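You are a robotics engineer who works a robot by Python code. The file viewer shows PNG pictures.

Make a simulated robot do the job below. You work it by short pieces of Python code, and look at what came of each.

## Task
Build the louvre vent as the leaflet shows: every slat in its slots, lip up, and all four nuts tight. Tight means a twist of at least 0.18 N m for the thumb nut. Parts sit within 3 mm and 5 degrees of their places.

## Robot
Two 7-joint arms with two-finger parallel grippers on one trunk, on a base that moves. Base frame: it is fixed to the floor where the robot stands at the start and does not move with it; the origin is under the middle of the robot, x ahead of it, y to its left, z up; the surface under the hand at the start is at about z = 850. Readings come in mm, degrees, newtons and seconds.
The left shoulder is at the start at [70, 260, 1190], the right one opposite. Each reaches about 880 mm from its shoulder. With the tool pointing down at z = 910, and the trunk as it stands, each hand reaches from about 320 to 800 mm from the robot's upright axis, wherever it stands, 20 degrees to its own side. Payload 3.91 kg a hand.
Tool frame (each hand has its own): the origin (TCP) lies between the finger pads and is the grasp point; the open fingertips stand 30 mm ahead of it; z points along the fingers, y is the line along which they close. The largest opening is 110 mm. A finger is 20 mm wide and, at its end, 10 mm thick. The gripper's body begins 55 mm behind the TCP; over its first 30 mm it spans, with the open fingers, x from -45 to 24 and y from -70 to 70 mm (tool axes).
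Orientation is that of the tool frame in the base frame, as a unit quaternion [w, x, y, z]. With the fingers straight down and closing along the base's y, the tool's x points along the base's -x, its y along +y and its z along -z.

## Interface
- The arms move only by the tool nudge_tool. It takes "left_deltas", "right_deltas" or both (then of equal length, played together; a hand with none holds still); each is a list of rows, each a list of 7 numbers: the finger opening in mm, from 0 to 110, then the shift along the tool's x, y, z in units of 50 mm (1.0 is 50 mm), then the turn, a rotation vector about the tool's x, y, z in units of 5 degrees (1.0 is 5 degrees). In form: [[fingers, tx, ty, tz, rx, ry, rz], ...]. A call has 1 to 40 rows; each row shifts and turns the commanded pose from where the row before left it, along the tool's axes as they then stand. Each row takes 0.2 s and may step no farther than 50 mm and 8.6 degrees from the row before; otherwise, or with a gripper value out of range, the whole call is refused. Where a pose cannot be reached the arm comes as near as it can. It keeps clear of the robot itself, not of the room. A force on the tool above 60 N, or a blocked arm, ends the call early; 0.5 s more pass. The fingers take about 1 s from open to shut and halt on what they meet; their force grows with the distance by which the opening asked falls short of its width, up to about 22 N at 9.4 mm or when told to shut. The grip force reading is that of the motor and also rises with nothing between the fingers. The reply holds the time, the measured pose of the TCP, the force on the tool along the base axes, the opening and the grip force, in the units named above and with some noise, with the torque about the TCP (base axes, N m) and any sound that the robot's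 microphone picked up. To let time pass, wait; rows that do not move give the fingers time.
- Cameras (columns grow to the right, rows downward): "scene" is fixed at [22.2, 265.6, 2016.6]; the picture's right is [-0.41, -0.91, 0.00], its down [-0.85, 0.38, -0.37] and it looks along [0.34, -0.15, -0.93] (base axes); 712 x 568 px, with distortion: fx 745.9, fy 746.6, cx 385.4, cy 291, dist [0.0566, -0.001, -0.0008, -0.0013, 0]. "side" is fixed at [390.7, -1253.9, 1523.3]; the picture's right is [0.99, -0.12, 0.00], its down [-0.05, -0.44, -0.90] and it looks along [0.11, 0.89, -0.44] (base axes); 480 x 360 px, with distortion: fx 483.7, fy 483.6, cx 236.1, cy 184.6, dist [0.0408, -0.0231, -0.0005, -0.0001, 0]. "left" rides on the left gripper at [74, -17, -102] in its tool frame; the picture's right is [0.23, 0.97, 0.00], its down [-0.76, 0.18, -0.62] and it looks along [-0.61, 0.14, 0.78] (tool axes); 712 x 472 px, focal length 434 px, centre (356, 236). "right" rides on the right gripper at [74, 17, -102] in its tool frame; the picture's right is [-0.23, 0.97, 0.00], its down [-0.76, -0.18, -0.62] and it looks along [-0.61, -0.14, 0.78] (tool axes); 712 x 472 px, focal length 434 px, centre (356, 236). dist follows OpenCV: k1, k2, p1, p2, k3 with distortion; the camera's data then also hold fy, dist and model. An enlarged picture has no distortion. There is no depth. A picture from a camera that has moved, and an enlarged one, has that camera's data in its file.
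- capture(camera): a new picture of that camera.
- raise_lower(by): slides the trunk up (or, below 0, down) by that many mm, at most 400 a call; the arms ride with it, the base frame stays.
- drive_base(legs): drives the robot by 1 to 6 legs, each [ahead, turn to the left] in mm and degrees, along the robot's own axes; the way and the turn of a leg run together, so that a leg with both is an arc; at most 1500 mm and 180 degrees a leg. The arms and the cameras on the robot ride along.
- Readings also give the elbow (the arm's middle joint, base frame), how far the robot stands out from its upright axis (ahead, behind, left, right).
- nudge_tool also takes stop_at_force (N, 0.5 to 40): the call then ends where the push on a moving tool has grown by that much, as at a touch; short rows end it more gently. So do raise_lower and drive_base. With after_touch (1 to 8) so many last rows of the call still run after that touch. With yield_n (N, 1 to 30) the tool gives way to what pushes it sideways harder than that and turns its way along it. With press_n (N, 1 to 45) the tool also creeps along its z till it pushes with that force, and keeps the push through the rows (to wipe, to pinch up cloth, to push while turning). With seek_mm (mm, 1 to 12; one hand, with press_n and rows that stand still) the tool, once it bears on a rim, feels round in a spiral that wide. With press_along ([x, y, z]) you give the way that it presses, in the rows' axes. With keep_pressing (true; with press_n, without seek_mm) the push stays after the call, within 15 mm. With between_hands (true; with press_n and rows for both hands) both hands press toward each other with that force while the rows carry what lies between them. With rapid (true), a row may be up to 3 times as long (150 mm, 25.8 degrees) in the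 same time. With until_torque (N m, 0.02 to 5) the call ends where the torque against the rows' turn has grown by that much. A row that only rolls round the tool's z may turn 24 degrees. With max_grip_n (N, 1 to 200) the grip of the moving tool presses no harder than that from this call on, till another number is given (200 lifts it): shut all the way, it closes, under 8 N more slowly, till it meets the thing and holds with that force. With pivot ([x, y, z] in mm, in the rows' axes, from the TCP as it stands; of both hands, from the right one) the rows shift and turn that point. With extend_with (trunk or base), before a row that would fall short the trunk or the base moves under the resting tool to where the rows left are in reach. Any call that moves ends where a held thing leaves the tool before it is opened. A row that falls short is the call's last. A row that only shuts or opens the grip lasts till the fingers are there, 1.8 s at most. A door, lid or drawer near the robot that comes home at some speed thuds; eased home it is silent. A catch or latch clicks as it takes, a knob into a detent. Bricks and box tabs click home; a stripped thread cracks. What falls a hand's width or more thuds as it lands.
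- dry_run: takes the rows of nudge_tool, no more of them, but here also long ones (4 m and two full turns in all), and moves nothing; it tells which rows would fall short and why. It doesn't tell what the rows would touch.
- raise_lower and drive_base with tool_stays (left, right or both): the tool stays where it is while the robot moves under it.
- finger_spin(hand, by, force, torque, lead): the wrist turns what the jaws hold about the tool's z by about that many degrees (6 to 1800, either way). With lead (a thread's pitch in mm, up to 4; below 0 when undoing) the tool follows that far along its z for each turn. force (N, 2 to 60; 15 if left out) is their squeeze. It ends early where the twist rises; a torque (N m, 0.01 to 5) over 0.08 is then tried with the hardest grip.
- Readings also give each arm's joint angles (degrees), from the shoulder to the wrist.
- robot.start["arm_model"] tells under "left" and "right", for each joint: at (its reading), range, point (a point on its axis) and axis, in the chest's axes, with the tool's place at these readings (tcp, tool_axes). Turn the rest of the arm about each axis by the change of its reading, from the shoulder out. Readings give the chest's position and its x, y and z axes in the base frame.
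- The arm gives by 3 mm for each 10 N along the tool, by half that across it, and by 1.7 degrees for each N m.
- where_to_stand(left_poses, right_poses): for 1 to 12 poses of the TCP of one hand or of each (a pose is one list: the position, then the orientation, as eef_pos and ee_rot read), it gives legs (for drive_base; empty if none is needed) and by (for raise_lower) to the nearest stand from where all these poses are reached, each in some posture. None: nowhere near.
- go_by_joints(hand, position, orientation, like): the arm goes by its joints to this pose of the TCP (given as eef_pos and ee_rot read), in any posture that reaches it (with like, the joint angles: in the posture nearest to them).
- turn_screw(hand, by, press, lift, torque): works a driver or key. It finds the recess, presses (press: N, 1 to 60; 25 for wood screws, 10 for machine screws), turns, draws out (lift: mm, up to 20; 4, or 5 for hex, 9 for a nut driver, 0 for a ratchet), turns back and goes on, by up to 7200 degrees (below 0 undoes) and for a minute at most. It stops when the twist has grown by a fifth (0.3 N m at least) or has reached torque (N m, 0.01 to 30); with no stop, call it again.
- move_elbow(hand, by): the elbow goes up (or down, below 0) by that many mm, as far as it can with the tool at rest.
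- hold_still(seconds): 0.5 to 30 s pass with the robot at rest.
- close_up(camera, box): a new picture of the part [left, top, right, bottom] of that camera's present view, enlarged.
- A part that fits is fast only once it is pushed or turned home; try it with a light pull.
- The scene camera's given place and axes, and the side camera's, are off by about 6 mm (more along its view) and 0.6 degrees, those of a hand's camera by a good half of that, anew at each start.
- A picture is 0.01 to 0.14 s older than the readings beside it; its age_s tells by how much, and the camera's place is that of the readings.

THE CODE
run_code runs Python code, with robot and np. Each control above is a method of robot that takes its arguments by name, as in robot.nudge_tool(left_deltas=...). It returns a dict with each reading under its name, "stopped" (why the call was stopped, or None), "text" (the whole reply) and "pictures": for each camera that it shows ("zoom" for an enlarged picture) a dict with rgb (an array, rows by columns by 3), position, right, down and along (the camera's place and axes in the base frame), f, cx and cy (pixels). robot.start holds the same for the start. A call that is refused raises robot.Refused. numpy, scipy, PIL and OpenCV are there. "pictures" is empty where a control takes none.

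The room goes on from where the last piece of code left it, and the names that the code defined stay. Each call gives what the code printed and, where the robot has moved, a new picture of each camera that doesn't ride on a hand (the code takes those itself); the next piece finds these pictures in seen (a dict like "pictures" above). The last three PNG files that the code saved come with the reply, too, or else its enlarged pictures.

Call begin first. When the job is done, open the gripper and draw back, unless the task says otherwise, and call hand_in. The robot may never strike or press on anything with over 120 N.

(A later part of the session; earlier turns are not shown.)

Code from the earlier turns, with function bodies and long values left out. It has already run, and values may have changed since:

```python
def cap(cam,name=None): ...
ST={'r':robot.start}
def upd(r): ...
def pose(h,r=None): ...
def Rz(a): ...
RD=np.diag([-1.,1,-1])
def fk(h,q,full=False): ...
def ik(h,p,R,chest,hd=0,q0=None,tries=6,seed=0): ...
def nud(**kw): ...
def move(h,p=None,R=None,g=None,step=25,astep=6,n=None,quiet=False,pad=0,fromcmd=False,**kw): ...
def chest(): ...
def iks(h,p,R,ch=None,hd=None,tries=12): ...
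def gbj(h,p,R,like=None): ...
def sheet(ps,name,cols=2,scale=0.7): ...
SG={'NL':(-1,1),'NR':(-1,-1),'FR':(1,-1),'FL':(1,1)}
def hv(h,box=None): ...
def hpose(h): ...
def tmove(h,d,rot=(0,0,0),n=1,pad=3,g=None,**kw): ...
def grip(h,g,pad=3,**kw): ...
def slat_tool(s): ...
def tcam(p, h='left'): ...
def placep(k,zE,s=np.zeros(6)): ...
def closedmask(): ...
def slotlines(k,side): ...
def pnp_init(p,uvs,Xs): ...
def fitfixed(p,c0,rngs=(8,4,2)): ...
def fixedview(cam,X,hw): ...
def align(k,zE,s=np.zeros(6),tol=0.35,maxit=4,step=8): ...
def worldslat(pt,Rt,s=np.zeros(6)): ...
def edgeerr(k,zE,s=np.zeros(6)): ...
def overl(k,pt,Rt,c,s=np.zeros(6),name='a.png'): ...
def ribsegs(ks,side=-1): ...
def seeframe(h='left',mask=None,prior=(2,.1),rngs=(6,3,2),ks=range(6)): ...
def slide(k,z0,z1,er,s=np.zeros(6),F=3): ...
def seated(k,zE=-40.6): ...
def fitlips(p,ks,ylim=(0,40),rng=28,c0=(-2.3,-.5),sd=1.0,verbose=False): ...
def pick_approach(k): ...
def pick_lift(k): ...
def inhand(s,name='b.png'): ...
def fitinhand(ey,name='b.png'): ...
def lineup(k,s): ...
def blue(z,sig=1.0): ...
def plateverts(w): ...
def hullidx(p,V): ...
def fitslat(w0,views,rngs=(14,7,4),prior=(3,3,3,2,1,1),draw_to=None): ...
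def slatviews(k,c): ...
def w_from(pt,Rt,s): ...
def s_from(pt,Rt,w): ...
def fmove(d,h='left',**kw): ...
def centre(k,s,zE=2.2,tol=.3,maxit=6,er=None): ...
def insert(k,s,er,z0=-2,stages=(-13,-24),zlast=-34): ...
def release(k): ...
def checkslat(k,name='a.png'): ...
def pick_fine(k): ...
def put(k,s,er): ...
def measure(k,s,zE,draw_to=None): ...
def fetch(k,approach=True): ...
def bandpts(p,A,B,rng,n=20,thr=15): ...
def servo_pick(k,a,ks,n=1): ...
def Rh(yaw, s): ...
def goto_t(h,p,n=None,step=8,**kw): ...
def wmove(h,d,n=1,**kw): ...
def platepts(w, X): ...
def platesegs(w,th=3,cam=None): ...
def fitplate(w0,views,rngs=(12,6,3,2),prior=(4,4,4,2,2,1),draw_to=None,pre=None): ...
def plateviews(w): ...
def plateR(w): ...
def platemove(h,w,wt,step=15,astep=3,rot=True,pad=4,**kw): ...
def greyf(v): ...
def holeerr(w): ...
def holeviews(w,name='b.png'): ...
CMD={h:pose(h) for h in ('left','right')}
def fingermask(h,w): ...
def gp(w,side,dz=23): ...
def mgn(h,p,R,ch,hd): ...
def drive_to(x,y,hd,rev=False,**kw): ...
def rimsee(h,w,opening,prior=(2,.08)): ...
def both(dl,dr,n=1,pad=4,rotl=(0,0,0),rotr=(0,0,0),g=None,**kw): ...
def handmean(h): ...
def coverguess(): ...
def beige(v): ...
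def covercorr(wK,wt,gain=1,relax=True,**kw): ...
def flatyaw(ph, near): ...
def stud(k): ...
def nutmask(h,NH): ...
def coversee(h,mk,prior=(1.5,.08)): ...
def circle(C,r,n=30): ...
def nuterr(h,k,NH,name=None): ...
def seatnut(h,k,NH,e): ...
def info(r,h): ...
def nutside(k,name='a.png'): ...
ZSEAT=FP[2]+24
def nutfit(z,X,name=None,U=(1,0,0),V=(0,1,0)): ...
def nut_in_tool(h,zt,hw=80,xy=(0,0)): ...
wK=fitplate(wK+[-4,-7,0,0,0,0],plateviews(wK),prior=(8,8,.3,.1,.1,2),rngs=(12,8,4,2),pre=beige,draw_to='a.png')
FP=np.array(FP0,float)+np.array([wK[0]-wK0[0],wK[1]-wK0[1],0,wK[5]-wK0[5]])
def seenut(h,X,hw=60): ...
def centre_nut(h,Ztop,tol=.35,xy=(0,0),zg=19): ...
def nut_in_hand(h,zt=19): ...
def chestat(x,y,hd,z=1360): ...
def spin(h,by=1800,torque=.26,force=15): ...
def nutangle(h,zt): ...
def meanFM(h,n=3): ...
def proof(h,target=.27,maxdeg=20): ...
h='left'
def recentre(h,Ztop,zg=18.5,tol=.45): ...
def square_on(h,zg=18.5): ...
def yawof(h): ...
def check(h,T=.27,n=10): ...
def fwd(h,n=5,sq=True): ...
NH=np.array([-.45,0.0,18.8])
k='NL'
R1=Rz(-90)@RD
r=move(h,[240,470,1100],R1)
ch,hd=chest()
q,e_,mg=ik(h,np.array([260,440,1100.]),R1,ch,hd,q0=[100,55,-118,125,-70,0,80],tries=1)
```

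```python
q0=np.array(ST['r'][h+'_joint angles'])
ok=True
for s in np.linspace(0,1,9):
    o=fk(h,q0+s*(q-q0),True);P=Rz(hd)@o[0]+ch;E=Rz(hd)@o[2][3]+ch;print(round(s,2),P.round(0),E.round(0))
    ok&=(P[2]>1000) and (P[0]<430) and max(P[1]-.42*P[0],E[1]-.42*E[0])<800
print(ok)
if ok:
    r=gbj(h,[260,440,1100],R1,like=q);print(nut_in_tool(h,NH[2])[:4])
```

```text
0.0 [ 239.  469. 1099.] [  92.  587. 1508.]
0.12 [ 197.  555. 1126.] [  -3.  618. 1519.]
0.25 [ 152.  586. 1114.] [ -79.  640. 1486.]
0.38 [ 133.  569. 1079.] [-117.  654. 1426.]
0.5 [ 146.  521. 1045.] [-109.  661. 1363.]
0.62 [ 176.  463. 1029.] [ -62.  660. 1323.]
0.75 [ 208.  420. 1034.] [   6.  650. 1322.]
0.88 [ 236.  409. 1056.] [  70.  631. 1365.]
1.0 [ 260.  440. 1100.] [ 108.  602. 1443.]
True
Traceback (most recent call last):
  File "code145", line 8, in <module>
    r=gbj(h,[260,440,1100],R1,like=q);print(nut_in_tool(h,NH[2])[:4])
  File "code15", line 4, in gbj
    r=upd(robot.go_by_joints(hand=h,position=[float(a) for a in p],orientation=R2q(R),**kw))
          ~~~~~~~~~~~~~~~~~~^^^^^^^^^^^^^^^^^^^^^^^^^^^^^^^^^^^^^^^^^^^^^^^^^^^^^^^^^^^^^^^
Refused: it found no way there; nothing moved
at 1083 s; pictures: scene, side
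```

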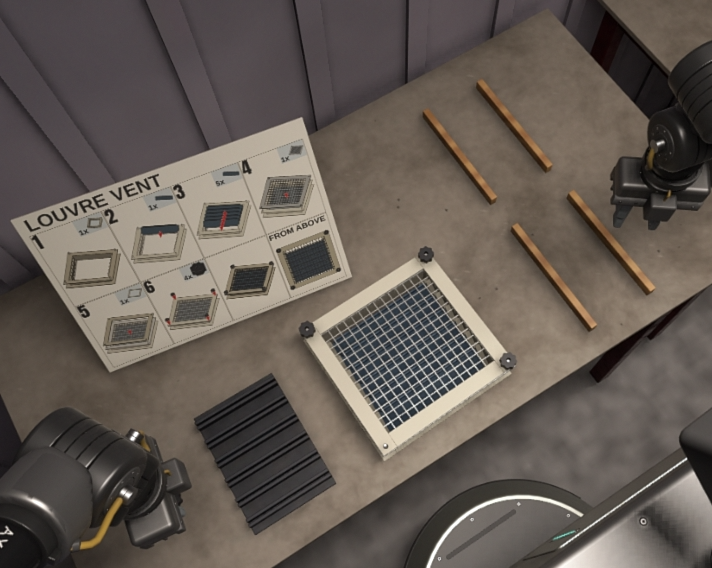

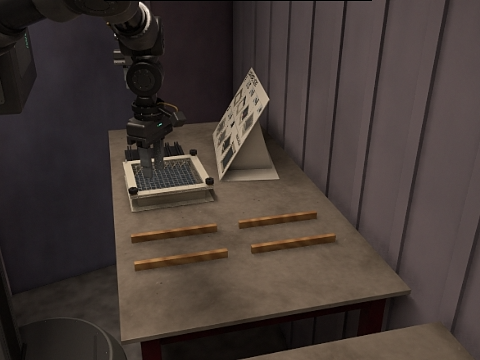

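```python
cands=[]
for P1 in [(260,440,1040),(260,440,1010),(240,520,1040),(240,560,1060),(220,600,1080),(200,600,1040),(260,380,1030),(260,300,1030),(300,500,1040)]:
    q,e_,mg=ik(h,np.array(P1,float),R1,ch,hd,q0=[100,55,-118,125,-70,0,60],tries=1)
    Ps=np.array([Rz(hd)@fk(h,q0+s*(q-q0),True)[0]+ch for s in np.linspace(0,1,21)])
    print(P1,q.round(0),round(mg),'minz',Ps[:,2].min().round(0),'dip',(min(P1[2],1098)-Ps[:,2].min()).round(0),'maxy',Ps[:,1].max().round(0),'minx',Ps[:,0].min().round(0))
    cands.append((min(P1[2],1098)-Ps[:,2].min(),Ps[:,2].min(),P1,q))
```

```text
(260, 440, 1040) [ 102.   54. -121.  119.  -68.   -4.   55.] 16 minz 993.0 dip 47.0 maxy 594.0 minx 127.0
(260, 440, 1010) [  96.   54. -119.  117.  -67.   -7.   52.] 17 minz 973.0 dip 37.0 maxy 600.0 minx 125.0
(240, 520, 1040) [ 103.   66. -121.  114.  -71.   -2.   38.] 13 minz 1001.0 dip 39.0 maxy 620.0 minx 118.0
(240, 560, 1060) [ 108.   69. -123.  109.  -73.    1.   31.] 11 minz 1014.0 dip 46.0 maxy 635.0 minx 117.0
(220, 600, 1080) [ 115.   74. -126.  106.  -77.    3.   23.] 7 minz 1031.0 dip 49.0 maxy 651.0 minx 109.0
(200, 600, 1040) [ 103.   77. -118.  107.  -74.   -2.   21.] 10 minz 1017.0 dip 23.0 maxy 657.0 minx 103.0
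(260, 380, 1030) [ 100.   46. -120.  123.  -67.   -7.   66.] 17 minz 985.0 dip 45.0 maxy 580.0 minx 130.0
(260, 300, 1030) [  99.   33. -120.  126.  -65.   -8.   82.] 18 minz 984.0 dip 46.0 maxy 565.0 minx 136.0
(300, 500, 1040) [ 102.   56. -120.  104.  -69.    1.   39.] 15 minz 982.0 dip 58.0 maxy 620.0 minx 134.0
at 1083 s; pictures: none, as the robot has not moved
```

```python
for i in (2,5,1):
    d_,mz,P1,q=cands[i]
    try:
        r=gbj(h,P1,R1,like=q);break
    except robot.Refused as ex: print(P1,ex)
print(nut_in_tool(h,NH[2])[:4]);cap(h,'a.png')
```

```text
left [ 241.3  520.2 1040.2] rv [ -0.13  -0.13 -89.92] F [-0.1, -0.2, -0.2] M [-0.02, 0.01, 0.0] w 24.0 22.0 q [  99.   67. -115.  114.  -74.   -3.   38.]
(array([-0.4, -0.1, 18.8]), array([-0.61, -0.05, 19.13]), np.float64(22.614213581308785), 0.55)
at 1088 s; pictures: scene, side, a.png
```

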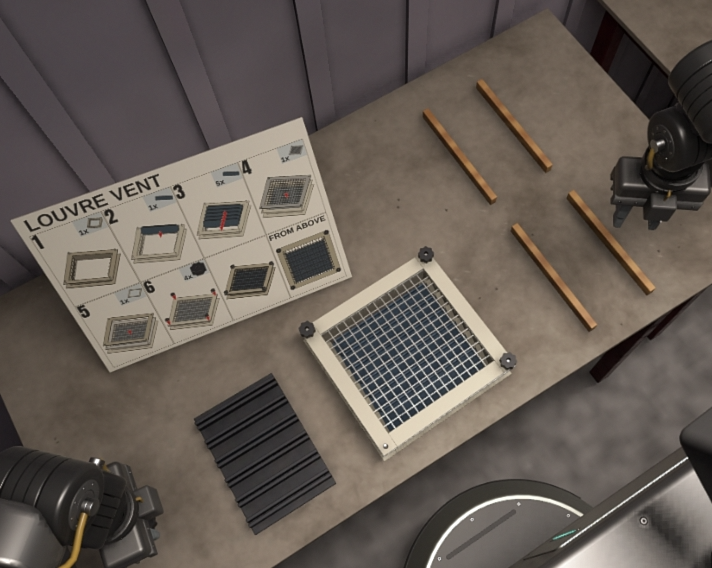

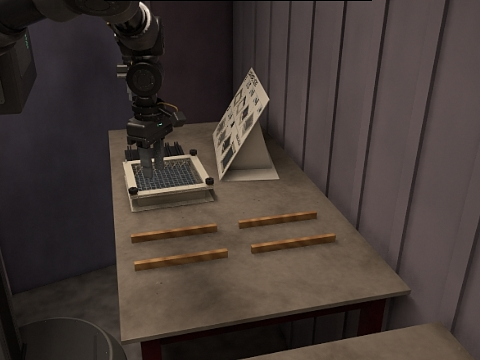

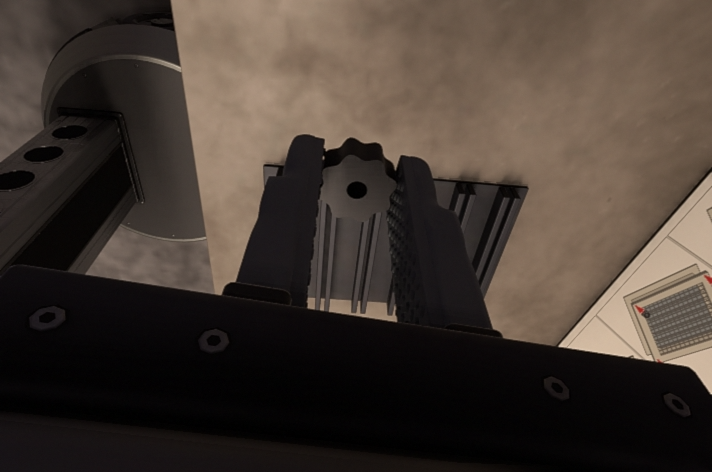

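```python
r=move(h,[250,350,1010],R1,quiet=True)
r=move(h,[stud(k)[0],stud(k)[1],995],R1);assert np.linalg.norm(pose(h)[0][:2]-stud(k)[:2])<8
r=move(h,stud(k)+[0,0,14]-R1@(NH+[0,0,17]),R1,pad=3)
e=nuterr(h,k,NH,'a.png')
```

```text
left [222.  193.2 994.3] rv [ -0.13  -0.   -90.32] F [0.4, -0.4, 0.3] M [-0.03, 0.02, 0.03] w 24.0 22.2 q [  91.   15. -115.  129.  -70.  -15.  103.]
{"left joints allow a turn about the tool's z of": [270.0, -70.0]}
   err [ 1.78 -2.29 -0.7 ] [-0.08  0.08 -0.32]
left [218.2 197.2 961.1] rv [  0.51   0.25 -89.84] F [-0.4, 0.7, 0.3] M [0.01, 0.01, -0.03] w 24.0 21.9 q [  85.   15. -117.  125.  -69.  -20.  100.]
{'left_mean force': [0.2, 0.25, -0.47], 'right_mean force': [-0.14, 0.16, 0.4], "left joints allow a turn about the tool's z of": [270.0, -70.0]}
   err [-2.02  1.26 -0.63] [ 0.49 -0.16  0.16]
nut bottom - stud top [-0.56  2.12 13.21] tilt [0.34 0.49] fit [ 0.92 -0.65  0.26] [22 24  0  0  0 14 58 52]
at 1094 s; pictures: scene, side, a.png
```

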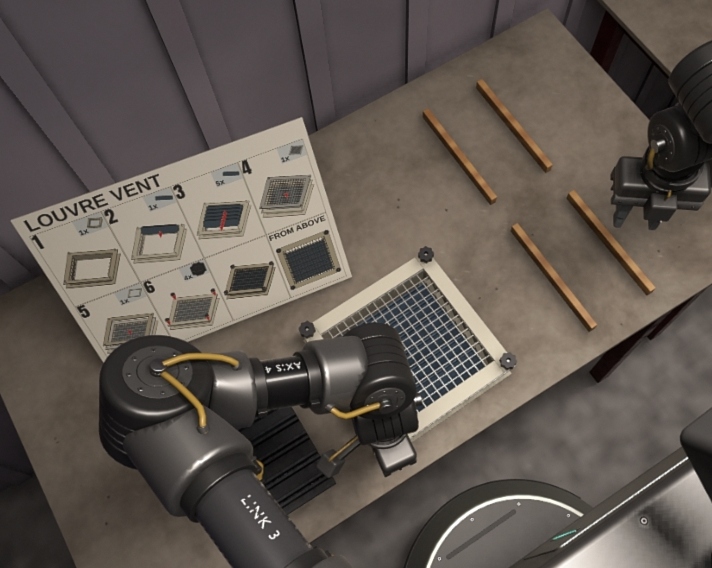

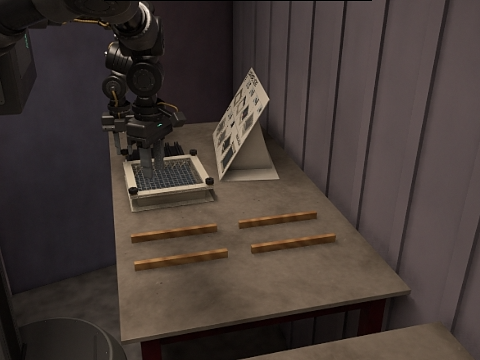

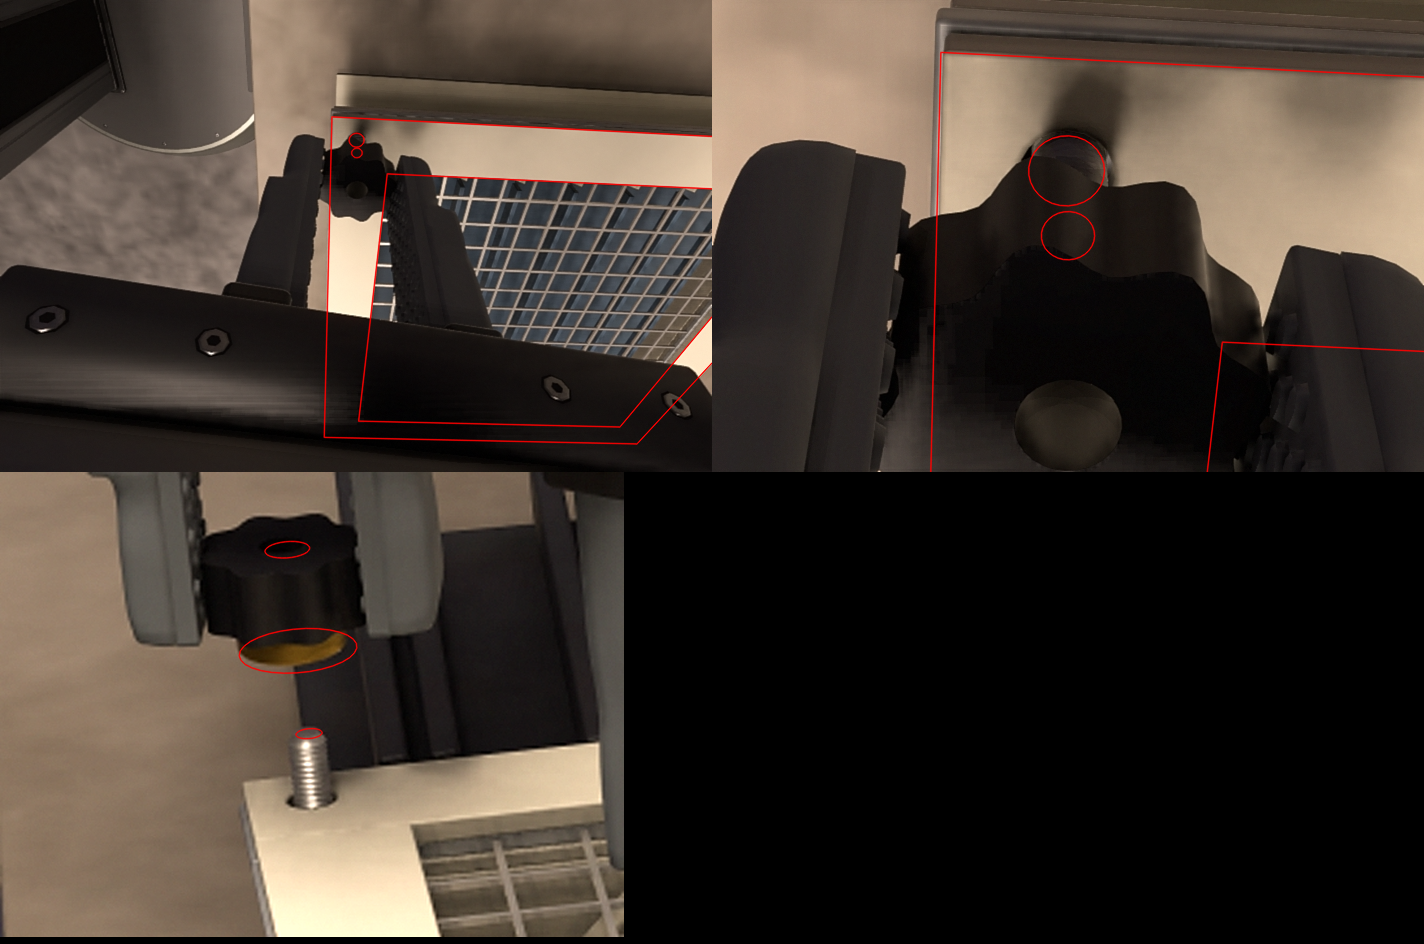

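```python
NH1=NH+hpose(h)[1].T@np.array([-.5,.15,.3]);print(NH1)
e=nuterr(h,k,NH1)
e=seatnut(h,k,NH1,e);info(ST['r'],h)
```

```text
[-0.3 -0.5 18.5]
nut bottom - stud top [-1.08  2.28 13.54] tilt [0.33 0.49] fit [ 0.93 -0.63  0.22] [22 24  0  0  0 14 58 52]
nut bottom - stud top [0.72 0.51 4.75] tilt [0.23 0.52] fit [ 0.84 -1.07 -0.3 ] [15 23  0  0  0  5 56 49]
nut bottom - stud top [-0.05  0.82  4.67] tilt [0.24 0.58] fit [ 1.06 -0.26  0.13] [20 22  0  0  0  4 55 49]
nut bottom - stud top [-1.3   0.24  4.4 ] tilt [0.24 0.47] fit [ 0.5  -0.04 -0.85] [21 18  0  0  0  3 55 50]
nut bottom - stud top [-0.18 -0.32  4.34] tilt [0.23 0.5 ] fit [ 1.72 -1.01 -0.4 ] [20 20  0  0  0  3 55 50]
[2.9, -1.0, -0.1] [0.0, -0.08, -0.02] False
nut bottom - stud top [-0.61  0.29 -4.91] tilt [0.55 0.58] fit [ 0.93 -0.18 -0.58] [19 13  0  0  0  0 50 49]
left [218.8, 195.9, 942.2] F [2.9, -1.0, -0.1] M [0.0, -0.08, -0.02] w 24.0 21.7 q7 98.2 | stop: None
at 1099 s; pictures: scene, side, a.png
```

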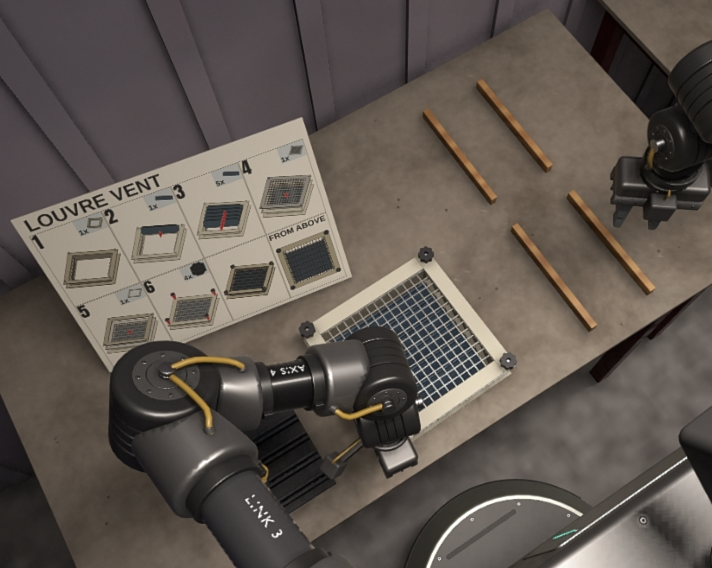

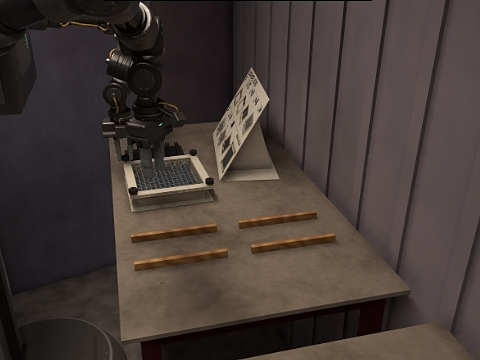

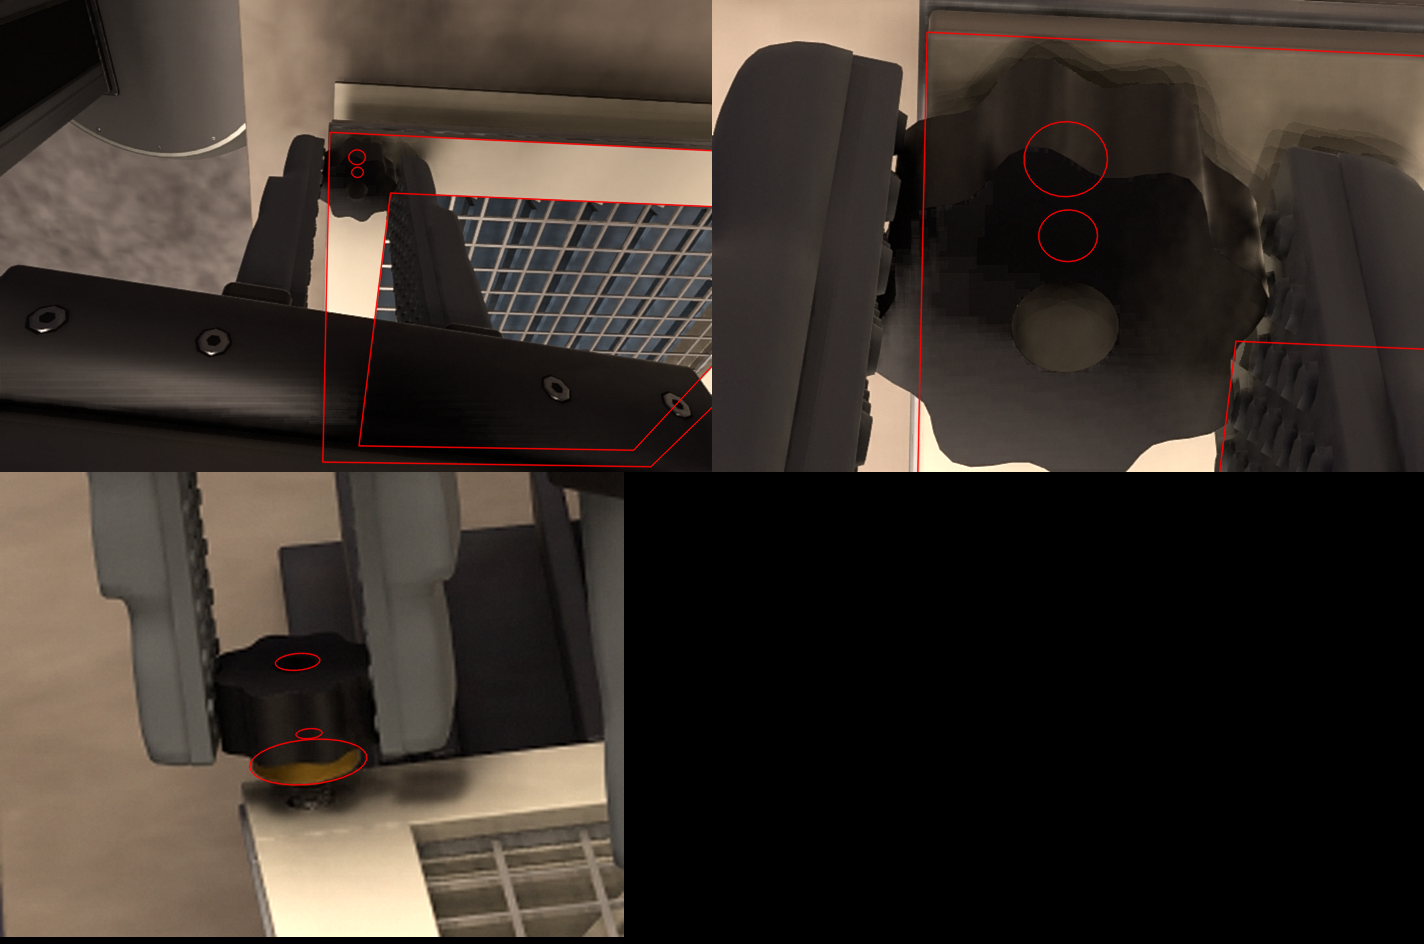

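```python
r=wmove(h,[.9,-.4,0]);info(r,h)
r=wmove(h,[0,0,-3],n=6,stop_at_force=2.5,pad=0);print(r['stopped'] is not None)
r=upd(robot.hold_still(seconds=1));info(r,h)
e=nuterr(h,k,NH1)
assert e[2]<-5.5 and np.hypot(*r[h+'_mean force'][:2])<4
r=nud(**{h+'_deltas':[[0,0,0,0,0,0,0]]*5},press_n=3);info(r,h)
for i in range(2):
    r=nud(**{h+'_deltas':[[0,0,0,(8.4/360)/50,0,0,1.68]]*12+[[0,0,0,0,0,0,0]]*3},until_torque=.15,pivot=[-.4,0,19]);info(r,h)
    if r['stopped'] or np.hypot(*r[h+'_mean force'][:2])>5: break
CMD[h]=pose(h)
nutside(k)
```

```text
left [219.6, 194.2, 942.0] F [0.74, 1.98, -0.47] M [0.08, -0.02, 0.0] w 24.0 21.6 q7 98.0 | stop: None
STOPPED stopped in row 4 (left hand): the force on the tool changed by as much as was asked; the commanded pose now lies on the row's line, as far along as the tool got
True
left [219.6, 193.8, 941.3] F [-0.27, 0.68, 0.35] M [0.04, 0.05, -0.03] w 24.0 22.5 q7 97.6 | stop: None
nut bottom - stud top [-0.23  0.24 -6.43] tilt [0.23 0.6 ] fit [ 1.07 -1.23 -0.82] [18 13  0  0  0  0 48 48]
left [219.6, 193.8, 941.3] F [-1.11, 0.99, 2.41] M [0.0, 0.05, 0.0] w 24.0 21.7 q7 97.5 | stop: None
left [219.4, 194.2, 941.0] F [-2.55, 2.45, 2.84] M [0.0, -0.04, 0.0] w 24.0 22.0 q7 -2.9 | stop: None
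left [219.6, 194.7, 939.5] F [-1.09, 5.0, 2.82] M [0.15, -0.08, 0.02] w 24.0 22.2 q7 -103.3 | stop: None
at 1110 s; pictures: scene, side, a.png
```

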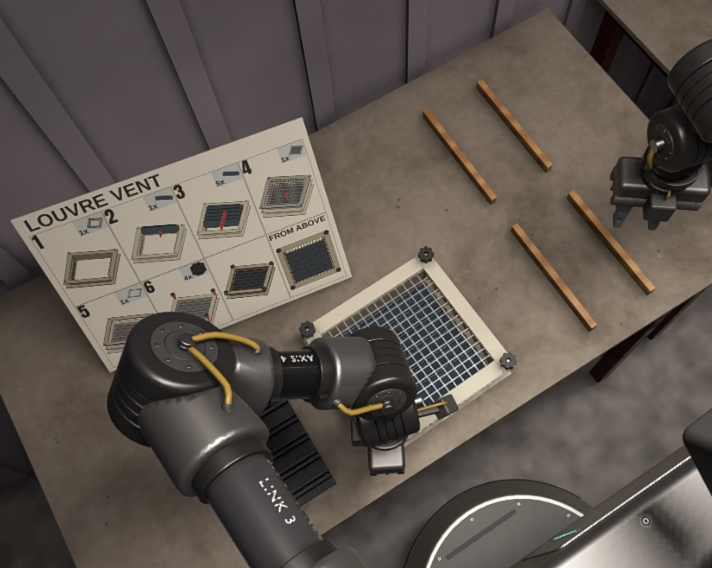

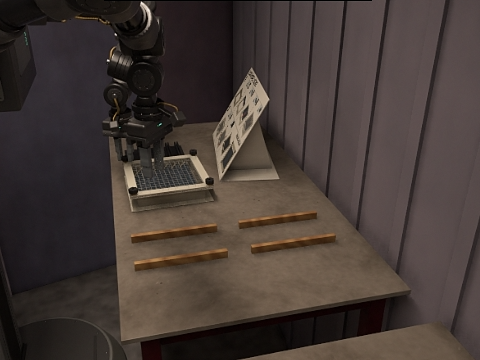

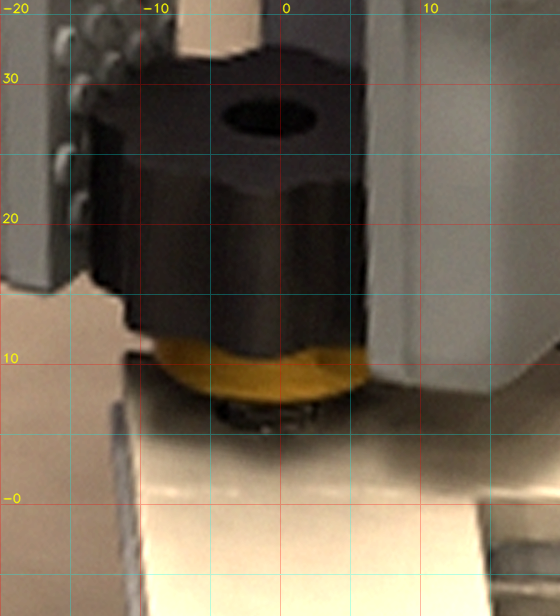

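```python
grip(h,35,pad=2)
C=recentre(h,FP[2]+27.7)
assert np.abs(C[:2]).max()<1
r=spin(h)
if not r['stopped']:
    C=recentre(h,FP[2]+24.6,zg=19,tol=.8)
    r=spin(h,by=720)
nutside(k)
```

```text
grip left 35.4 0.2 [-0.05, 0.55, 0.08] [0.0, -0.01, 0.02] None {}
nut in tool [-0.39  0.09 18.86] [-0.96  0.22 19.78] 23.8 0.86
left [218.6, 194.4, 936.5] F [0.1, 0.09, 0.3] M [-0.04, 0.02, 0.0] w 37.8 0.1 q7 -157.4 | stop: None
    {'fingers rolled': 1130.0, 'strokes': 7}
nut in tool [-0.25  0.07 18.39] [-1.02  0.26 19.64] 28.4 0.83
left [219.6, 195.1, 935.5] F [-0.25, 0.08, 0.06] M [0.02, -0.02, 0.02] w 38.3 0.2 q7 -108.6 | stop: the twist at the wrist rose to the torque asked for
    {'fingers rolled': 136.0, 'strokes': 3}
at 1201 s; pictures: scene, side, a.png
```

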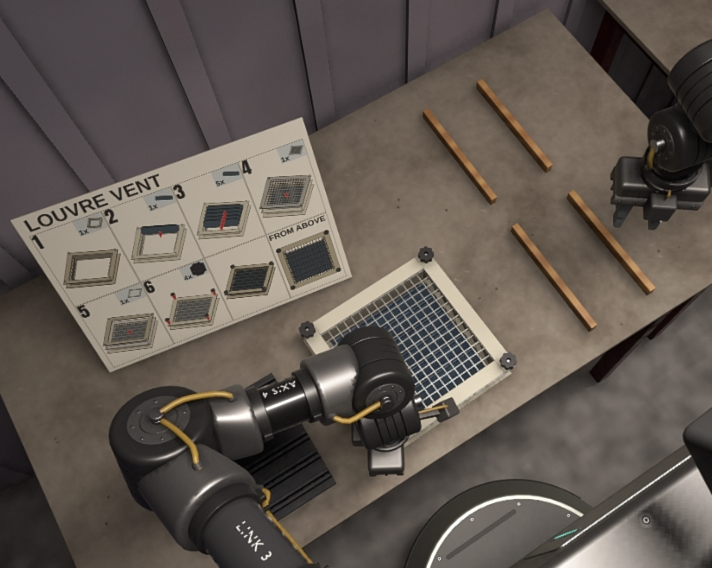

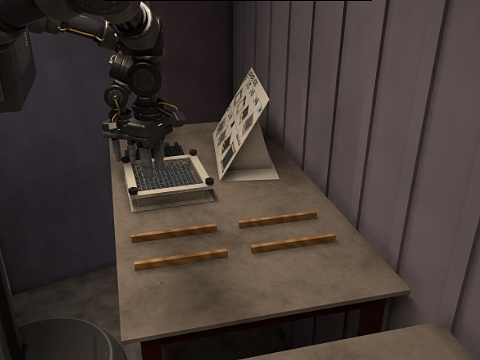

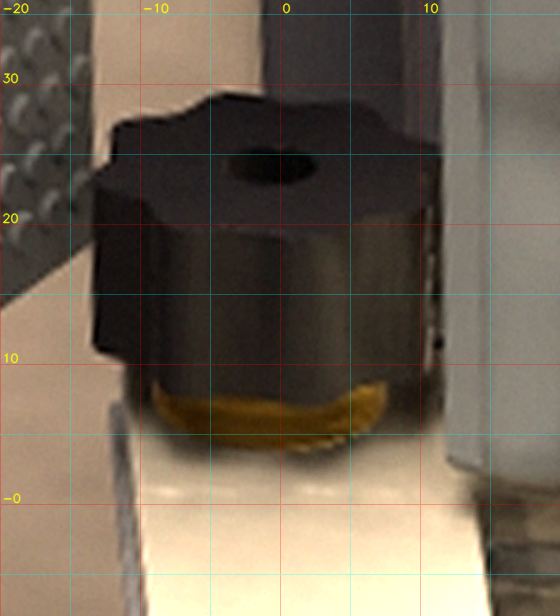

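```python
r=tmove(h,[0,0,0],rot=(0,0,-90),n=5);info(r,h)
fwd(h,n=8)
check(h,T=.24)
fwd(h,n=5)
```

```text
left [219.5, 195.2, 935.2] F [-0.18, 0.14, -0.26] M [0.0, -0.04, 0.03] w 38.3 0.2 q7 -16.6 | stop: None
start [-0.82 -0.75 18.1 ] [-0.9  -0.73 18.23] 43.3 20.4 0.66
  set [-0.83 -0.62 18.54] 22.3 20.5 0.79
  set [ 0.   -0.36 18.31] 22.4 20.4 0.76
grip left 29.4 0.0 [-0.31, -0.12, -0.19] [-0.04, -0.02, -0.03] None {}
grip left 23.5 22.3 [0.19, 0.58, 0.32] [0.04, 0.03, 0.0] None {}
None M [-0.04, 0.0, 0.4] F [0.3, 1.4, 4.5] {}
held [0.23, 0.18, 0.18, 0.11]
grip left 38.4 0.1 [-0.11, 0.15, 1.42] [0.0, -0.01, -0.01] None {}
tool turned cw 31.8 nut turned cw 25.8 angle 39.7 q 0.71
start [ 0.51 -0.4  16.98] [-0.54 -0.15 18.68] 28.4 39.6 0.69
  set [ 0.58 -0.12 18.07] 22.8 39.6 0.66
grip left 29.3 0.0 [0.0, 0.03, 0.25] [0.01, 0.0, 0.01] None {}
grip left 23.6 22.5 [-0.03, 0.13, 0.35] [-0.07, -0.02, 0.0] None {}
stopped in row 3 (left hand): the torque grew by the amount asked; the commanded pose is now the measured one M [-0.01, 0.0, -0.29] F [-0.3, 0.2, 0.6] {}
grip left 38.4 0.0 [0.06, 0.34, -0.07] [-0.01, 0.01, 0.01] None {}
tool turned cw 3.3 nut turned cw -0.8 q 0.7
start [ 0.9  -0.15 17.45] [ 0.51 -0.06 18.08] 26.9 40.3 0.68
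  set [ 0.28 -0.02 17.72] 22.6 40.3 0.68
grip left 29.3 0.1 [0.05, -0.04, 0.09] [-0.02, -0.03, 0.0] None {}
grip left 23.4 21.9 [-0.07, 0.2, 0.57] [0.09, -0.04, -0.07] None {}
None M [-0.1, -0.06, 0.38] F [2.2, -0.7, -0.4] {}
held [0.3, 0.2, 0.14, 0.13]
grip left 38.3 0.1 [0.45, -0.34, -0.64] [0.01, 0.01, 0.02] None {}
tool turned cw 19.8 nut turned cw 12.7 angle 27.6 q 0.69
at 1225 s; pictures: scene, side, a.png
```

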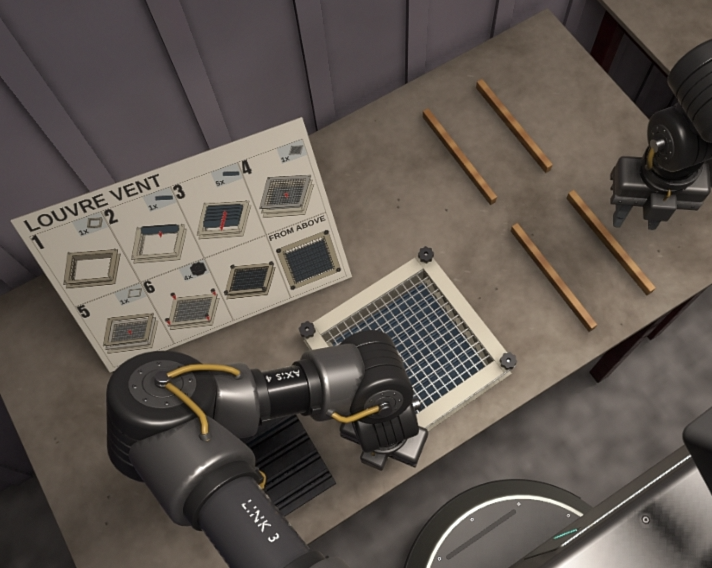

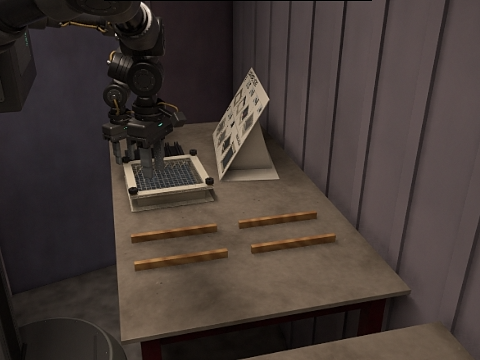

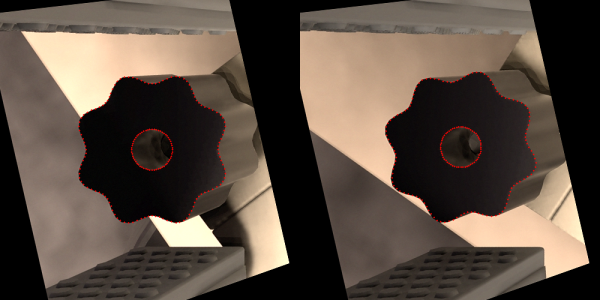

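```python
r=tmove('left',[0,0,-40],n=3,pad=1);info(r,'left')
p,R=pose('left')
r=move('left',[p[0]+10,p[1]+20,1020],R,quiet=True)
r=move('left',[270,380,1070],Rz(-170)@RD)
w=fitplate(wK,plateviews(wK),pre=beige)
NP={}
ims=[]
for k in SG:
    z=fixedview('scene',stud(k),18);C,ph,s,qual,im=nutfit(z,[stud(k)[0],stud(k)[1],ZSEAT]);print(k,C,C-stud(k),round(ph,1),round(s,3),round(qual,2));NP[k]=(C,ph);ims.append(im)
sheet(ims,'a.png',4,.6)
h='right';k='NR';yaw=flatyaw(NP[k][1],190);R1=Rz(yaw)@RD
r=move(h,[NP[k][0][0],NP[k][0][1]-20,1030],R1,g=40,quiet=True)
r=move(h,[NP[k][0][0],NP[k][0][1],ZSEAT+55],R1,pad=2)
C,Cs,ph,qual,im=nut_in_tool(h,handmean(h)[0][2]-ZSEAT);print(C,Cs,ph,qual)
sheet([hv(h)['rgb'],im],'b.png',2,1)
```

```text
left [218.1, 193.9, 974.6] F [0.2, -0.3, 0.3] M [0.0, -0.01, 0.01] w 38.3 0.1 q7 -35.9 | stop: None
left [ 274.9  384.8 1070.4] rv [   0.17   -0.17 -169.9 ] F [-1.2, 0.3, -0.7] M [-0.02, 0.01, 0.0] w 38.3 0.0 q [ 102.   47. -114.  123.  -73.   -1.  -14.]
{"left joints allow a turn about the tool's z of": [160.0, -180.0]}
   err [4.9 4.8 0.4] [-0.1  -0.12  0.1 ]
plate [346.38 100.68 900.98   0.01  -0.01   9.76] [312, 281] 0.12
NL [219.78 195.43 917.93] [-0.44 -0.05  6.  ] 27.6 0.995 0.89
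NR [257.59 -29.68 917.93] [-0.07 -0.26  6.  ] 7.3 0.997 0.92
FR [472.78   6.52 917.93] [0.08 0.14 6.  ] 23.6 0.995 0.92
FL [435.   231.61 917.93] [-0.26  0.32  6.  ] 19.0 0.996 0.91
right [258.2 -31.2 971.4] rv [  -0.16   -0.   -150.34] F [-0.3, 0.0, 0.2] M [0.01, -0.02, 0.01] w 40.5 0.2 q [  91.    6. -124.  121.  -59.  -15.   -2.]
{'left_mean force': [0.01, -0.3, 0.07], 'right_mean force': [0.0, 0.15, -0.65], "right joints allow a turn about the tool's z of": [170.0, -170.0]}
   err [ 0.61 -1.52 -1.53] [-0.03  0.11 -0.13]
[-1.03 -1.33 52.96] [-0.64 -1.22 52.1 ] 22.2905055663824 0.7694444444444445
at 1234 s; pictures: scene, side, a.png, b.png
```

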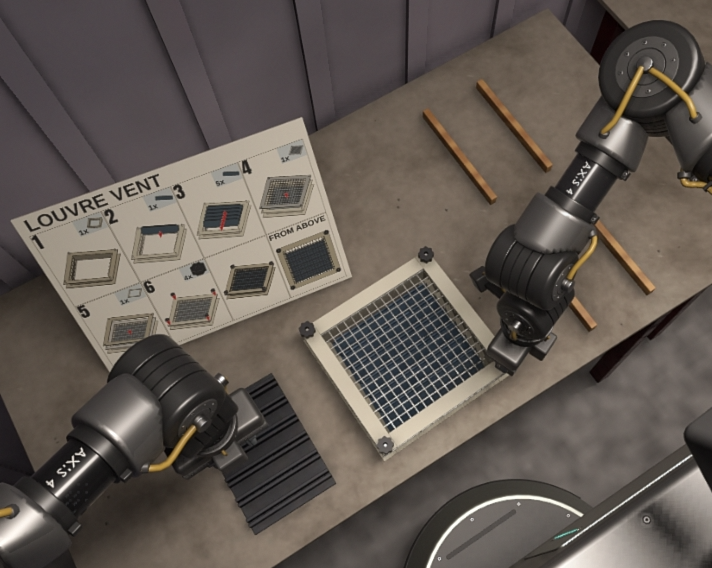

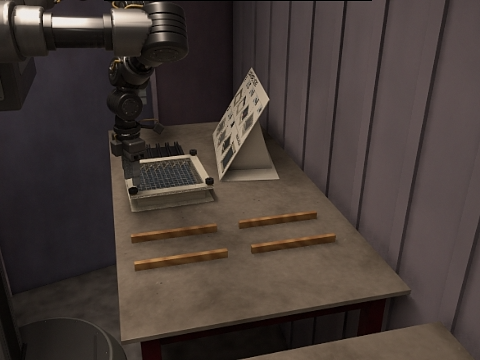

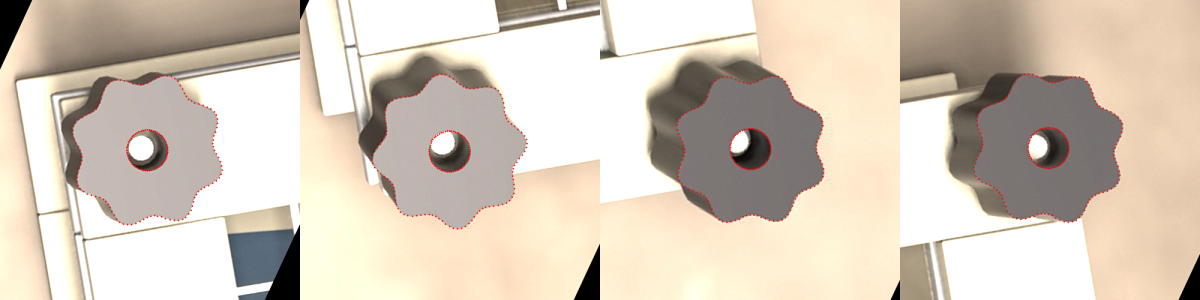

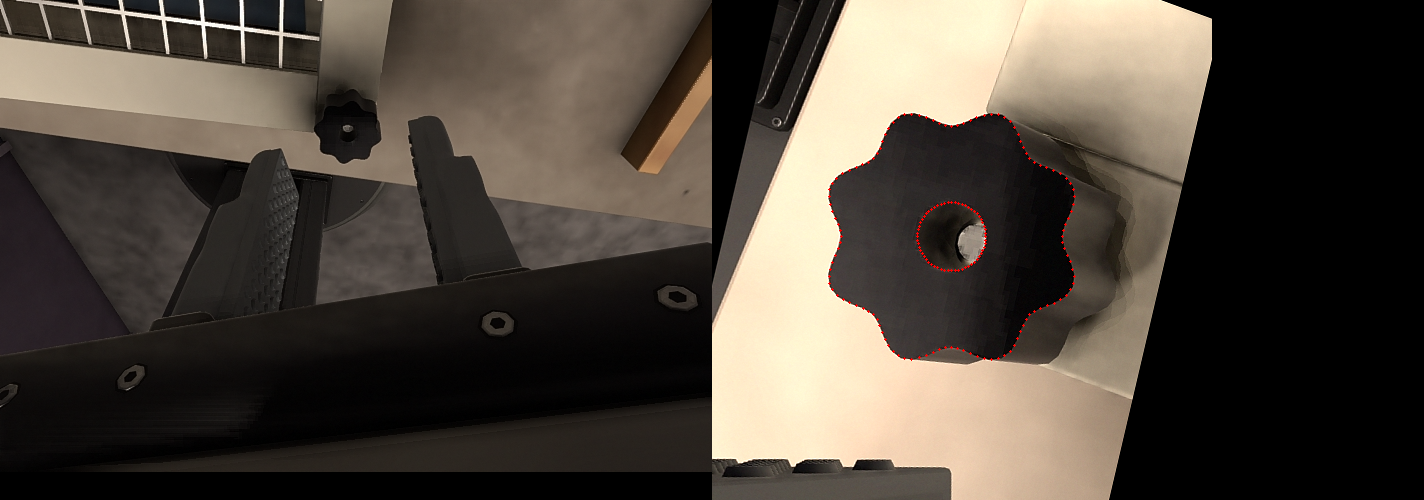

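```python
def pulses(h,T=.27,N=4,zg=17):
    a0,zt,im=square_on(h,zg=zg);y0=yawof(h)
    F0,M0=meanFM(h,3)
    grip(h,29,pad=1);r=grip(h,0,pad=4)
    assert np.hypot(*r[h+'_mean force'][:2])<5.5
    best=0
    for i in range(N):
        r=nud(**{h+'_deltas':[[0,0,0,0,0,0,.8]]*2});info(r,h);m=r[h+'_moment'][2]-M0[2];best=max(best,m)
        r2=upd(robot.hold_still(seconds=.5))
        C,Cs,ph,a,qual,im2=nutangle(h,zt)
        print('   Mz',round(m,2),'then',r2[h+'_moment'][2],'nut cw',round((a0-a+10)%45-10,1),'tool cw',round((y0-yawof(h)+180)%360-180,1),'nut at',((C+Cs)/2).round(1),round(qual,2))
        if m>=T or np.hypot(*r2[h+'_mean force'][:2])>5.5: break
    r=grip(h,38,pad=2);CMD[h]=pose(h)
    C,Cs,ph,a3,qual,im3=nutangle(h,zt);print('best',round(best,2),'nut turned cw',round((a0-a3+10)%45-10,1),'angle',round(a3,1),'q',round(qual,2))
    sheet([im,im3],'a.png',2,.6);return best
C,ph,im=centre_nut(h,ZSEAT,tol=.8,zg=19)
best=pulses(h)
```

```text
nut in tool [-1.04 -1.34 52.96] [-0.7  -1.25 52.21] 22.3 0.78
nut in tool [-2.34  0.8  20.71] [-2.04  0.87 20.21] 22.3 0.57
nut in tool [ 0.45 -0.33 19.75] [ 0.83 -0.23 19.08] 22.4 0.46
Traceback (most recent call last):
  File "code154", line 16, in <module>
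    C,ph,im=centre_nut(h,ZSEAT,tol=.8,zg=19)
            ~~~~~~~~~~^^^^^^^^^^^^^^^^^^^^^^
  File "code111", line 13, in centre_nut
    assert qual>.55 and np.abs(C-Cs).max()<4,'bad fit'
           ^^^^^^^^^^^^^^^^^^^^^^^^^^^^^^^^^
AssertionError: bad fit
at 1237 s; pictures: scene, side, 1799_zoom.png, 1802_zoom.png, 1805_zoom.png
```

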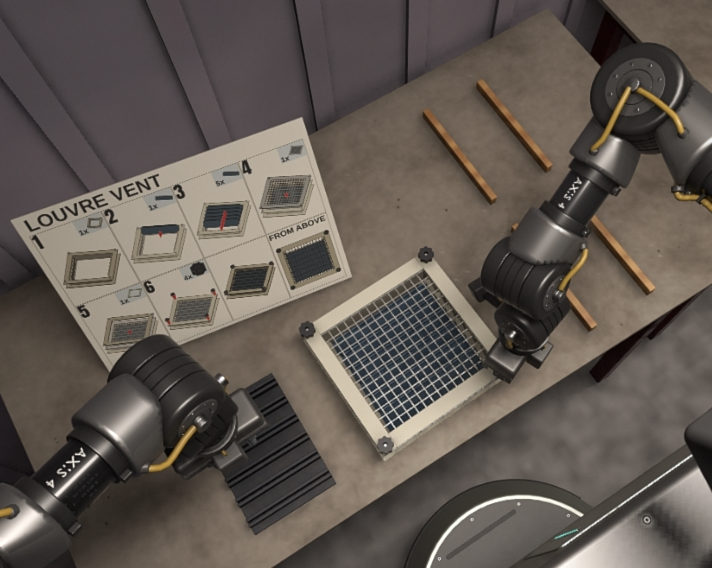

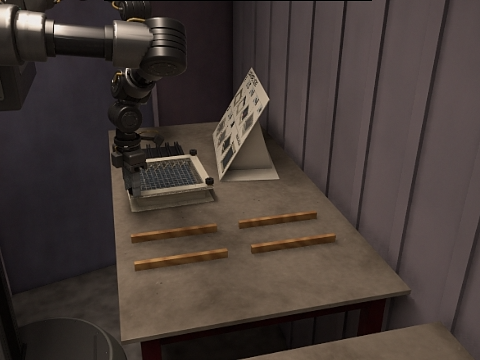

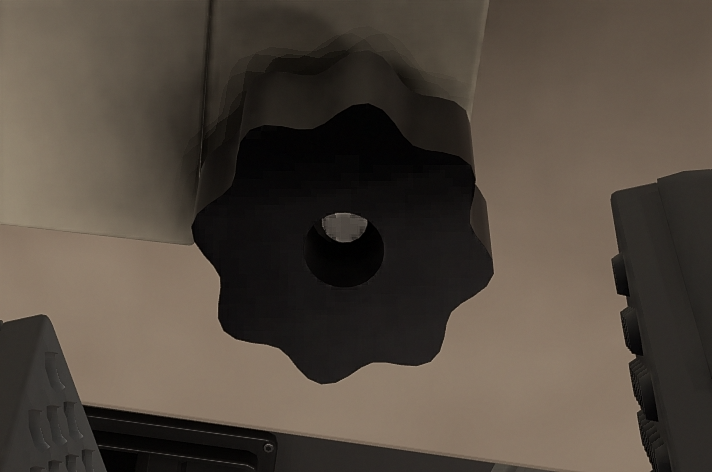

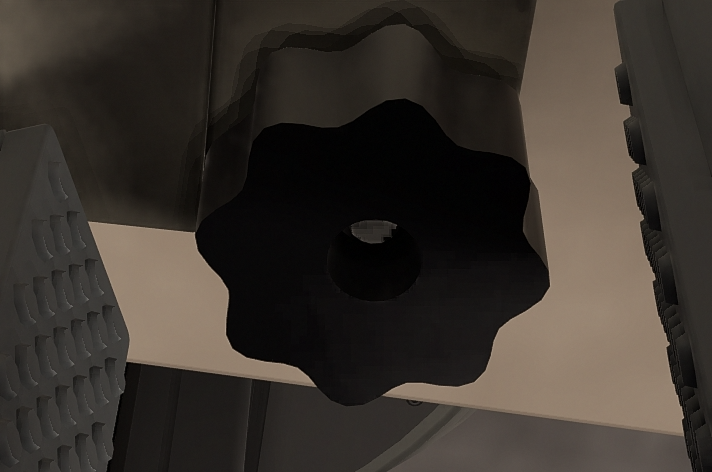

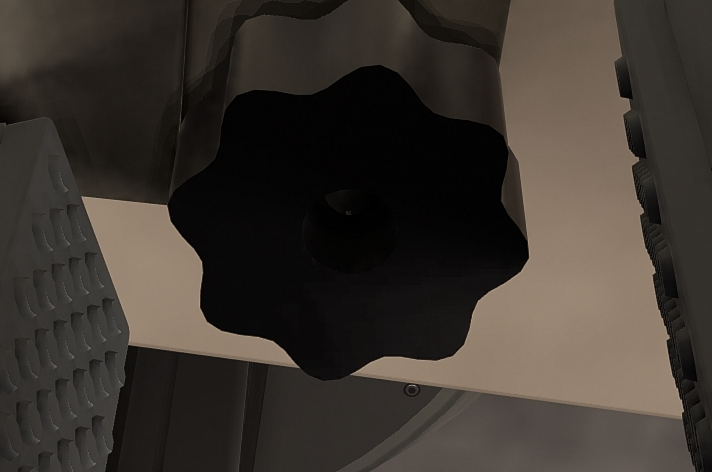

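```python
r=tmove(h,[0,0,0],rot=(0,0,90),n=5);info(r,h)
best=pulses(h)
```

```text
right [255.6, -31.1, 938.0] F [0.43, -0.08, -0.11] M [-0.04, -0.05, -0.01] w 40.5 0.1 q7 84.2 | stop: None
start [-0.74 -1.37 20.15] [ 0.32 -1.07 18.3 ] 22.5 7.1 0.95
  set [-0.2  -1.22 19.22] 22.5 7.1 0.93
  set [ 0.85 -1.54 17.49] 22.4 7.0 0.9
  set [-0.22  0.62 16.46] 22.4 7.0 0.91
  set [-0.64  0.1  16.96] 22.4 7.1 0.91
grip right 29.1 0.0 [0.22, -0.3, -0.18] [-0.03, -0.03, 0.03] None {}
grip right 23.7 22.3 [0.49, 0.05, 0.45] [0.0, -0.02, 0.02] None {}
right [257.1, -31.4, 935.5] F [-2.0, 1.9, 0.3] M [0.08, 0.0, 0.23] w 23.9 21.9 q7 90.4 | stop: None
   Mz 0.22 then 0.2 nut cw 3.0 tool cw 7.3 nut at [-0.7 -0.1 16.9] 0.67
right [256.8, -31.5, 935.2] F [0.3, 0.3, 0.7] M [0.02, 0.05, 0.23] w 24.3 22.0 q7 98.6 | stop: None
   Mz 0.22 then 0.16 nut cw 3.3 tool cw 15.6 nut at [-1.4 -0.1 17. ] 0.79
right [257.3, -30.1, 934.5] F [-0.8, -0.4, 0.2] M [0.02, -0.02, 0.16] w 24.1 21.8 q7 106.6 | stop: None
   Mz 0.15 then 0.1 nut cw 3.6 tool cw 23.7 nut at [-0.5 -0.1 16.9] 0.82
right [257.3, -30.2, 934.5] F [-0.7, 0.0, 0.3] M [0.01, -0.01, 0.13] w 23.5 22.4 q7 114.6 | stop: None
   Mz 0.12 then 0.09 nut cw 3.7 tool cw 31.6 nut at [-0.5 -0.1 16.9] 0.79
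grip right 38.5 0.0 [-0.23, 0.13, -0.11] [0.01, 0.02, -0.02] None {}
best 0.22 nut turned cw 3.7 angle 3.4 q 0.93
at 1251 s; pictures: scene, side, a.png
```

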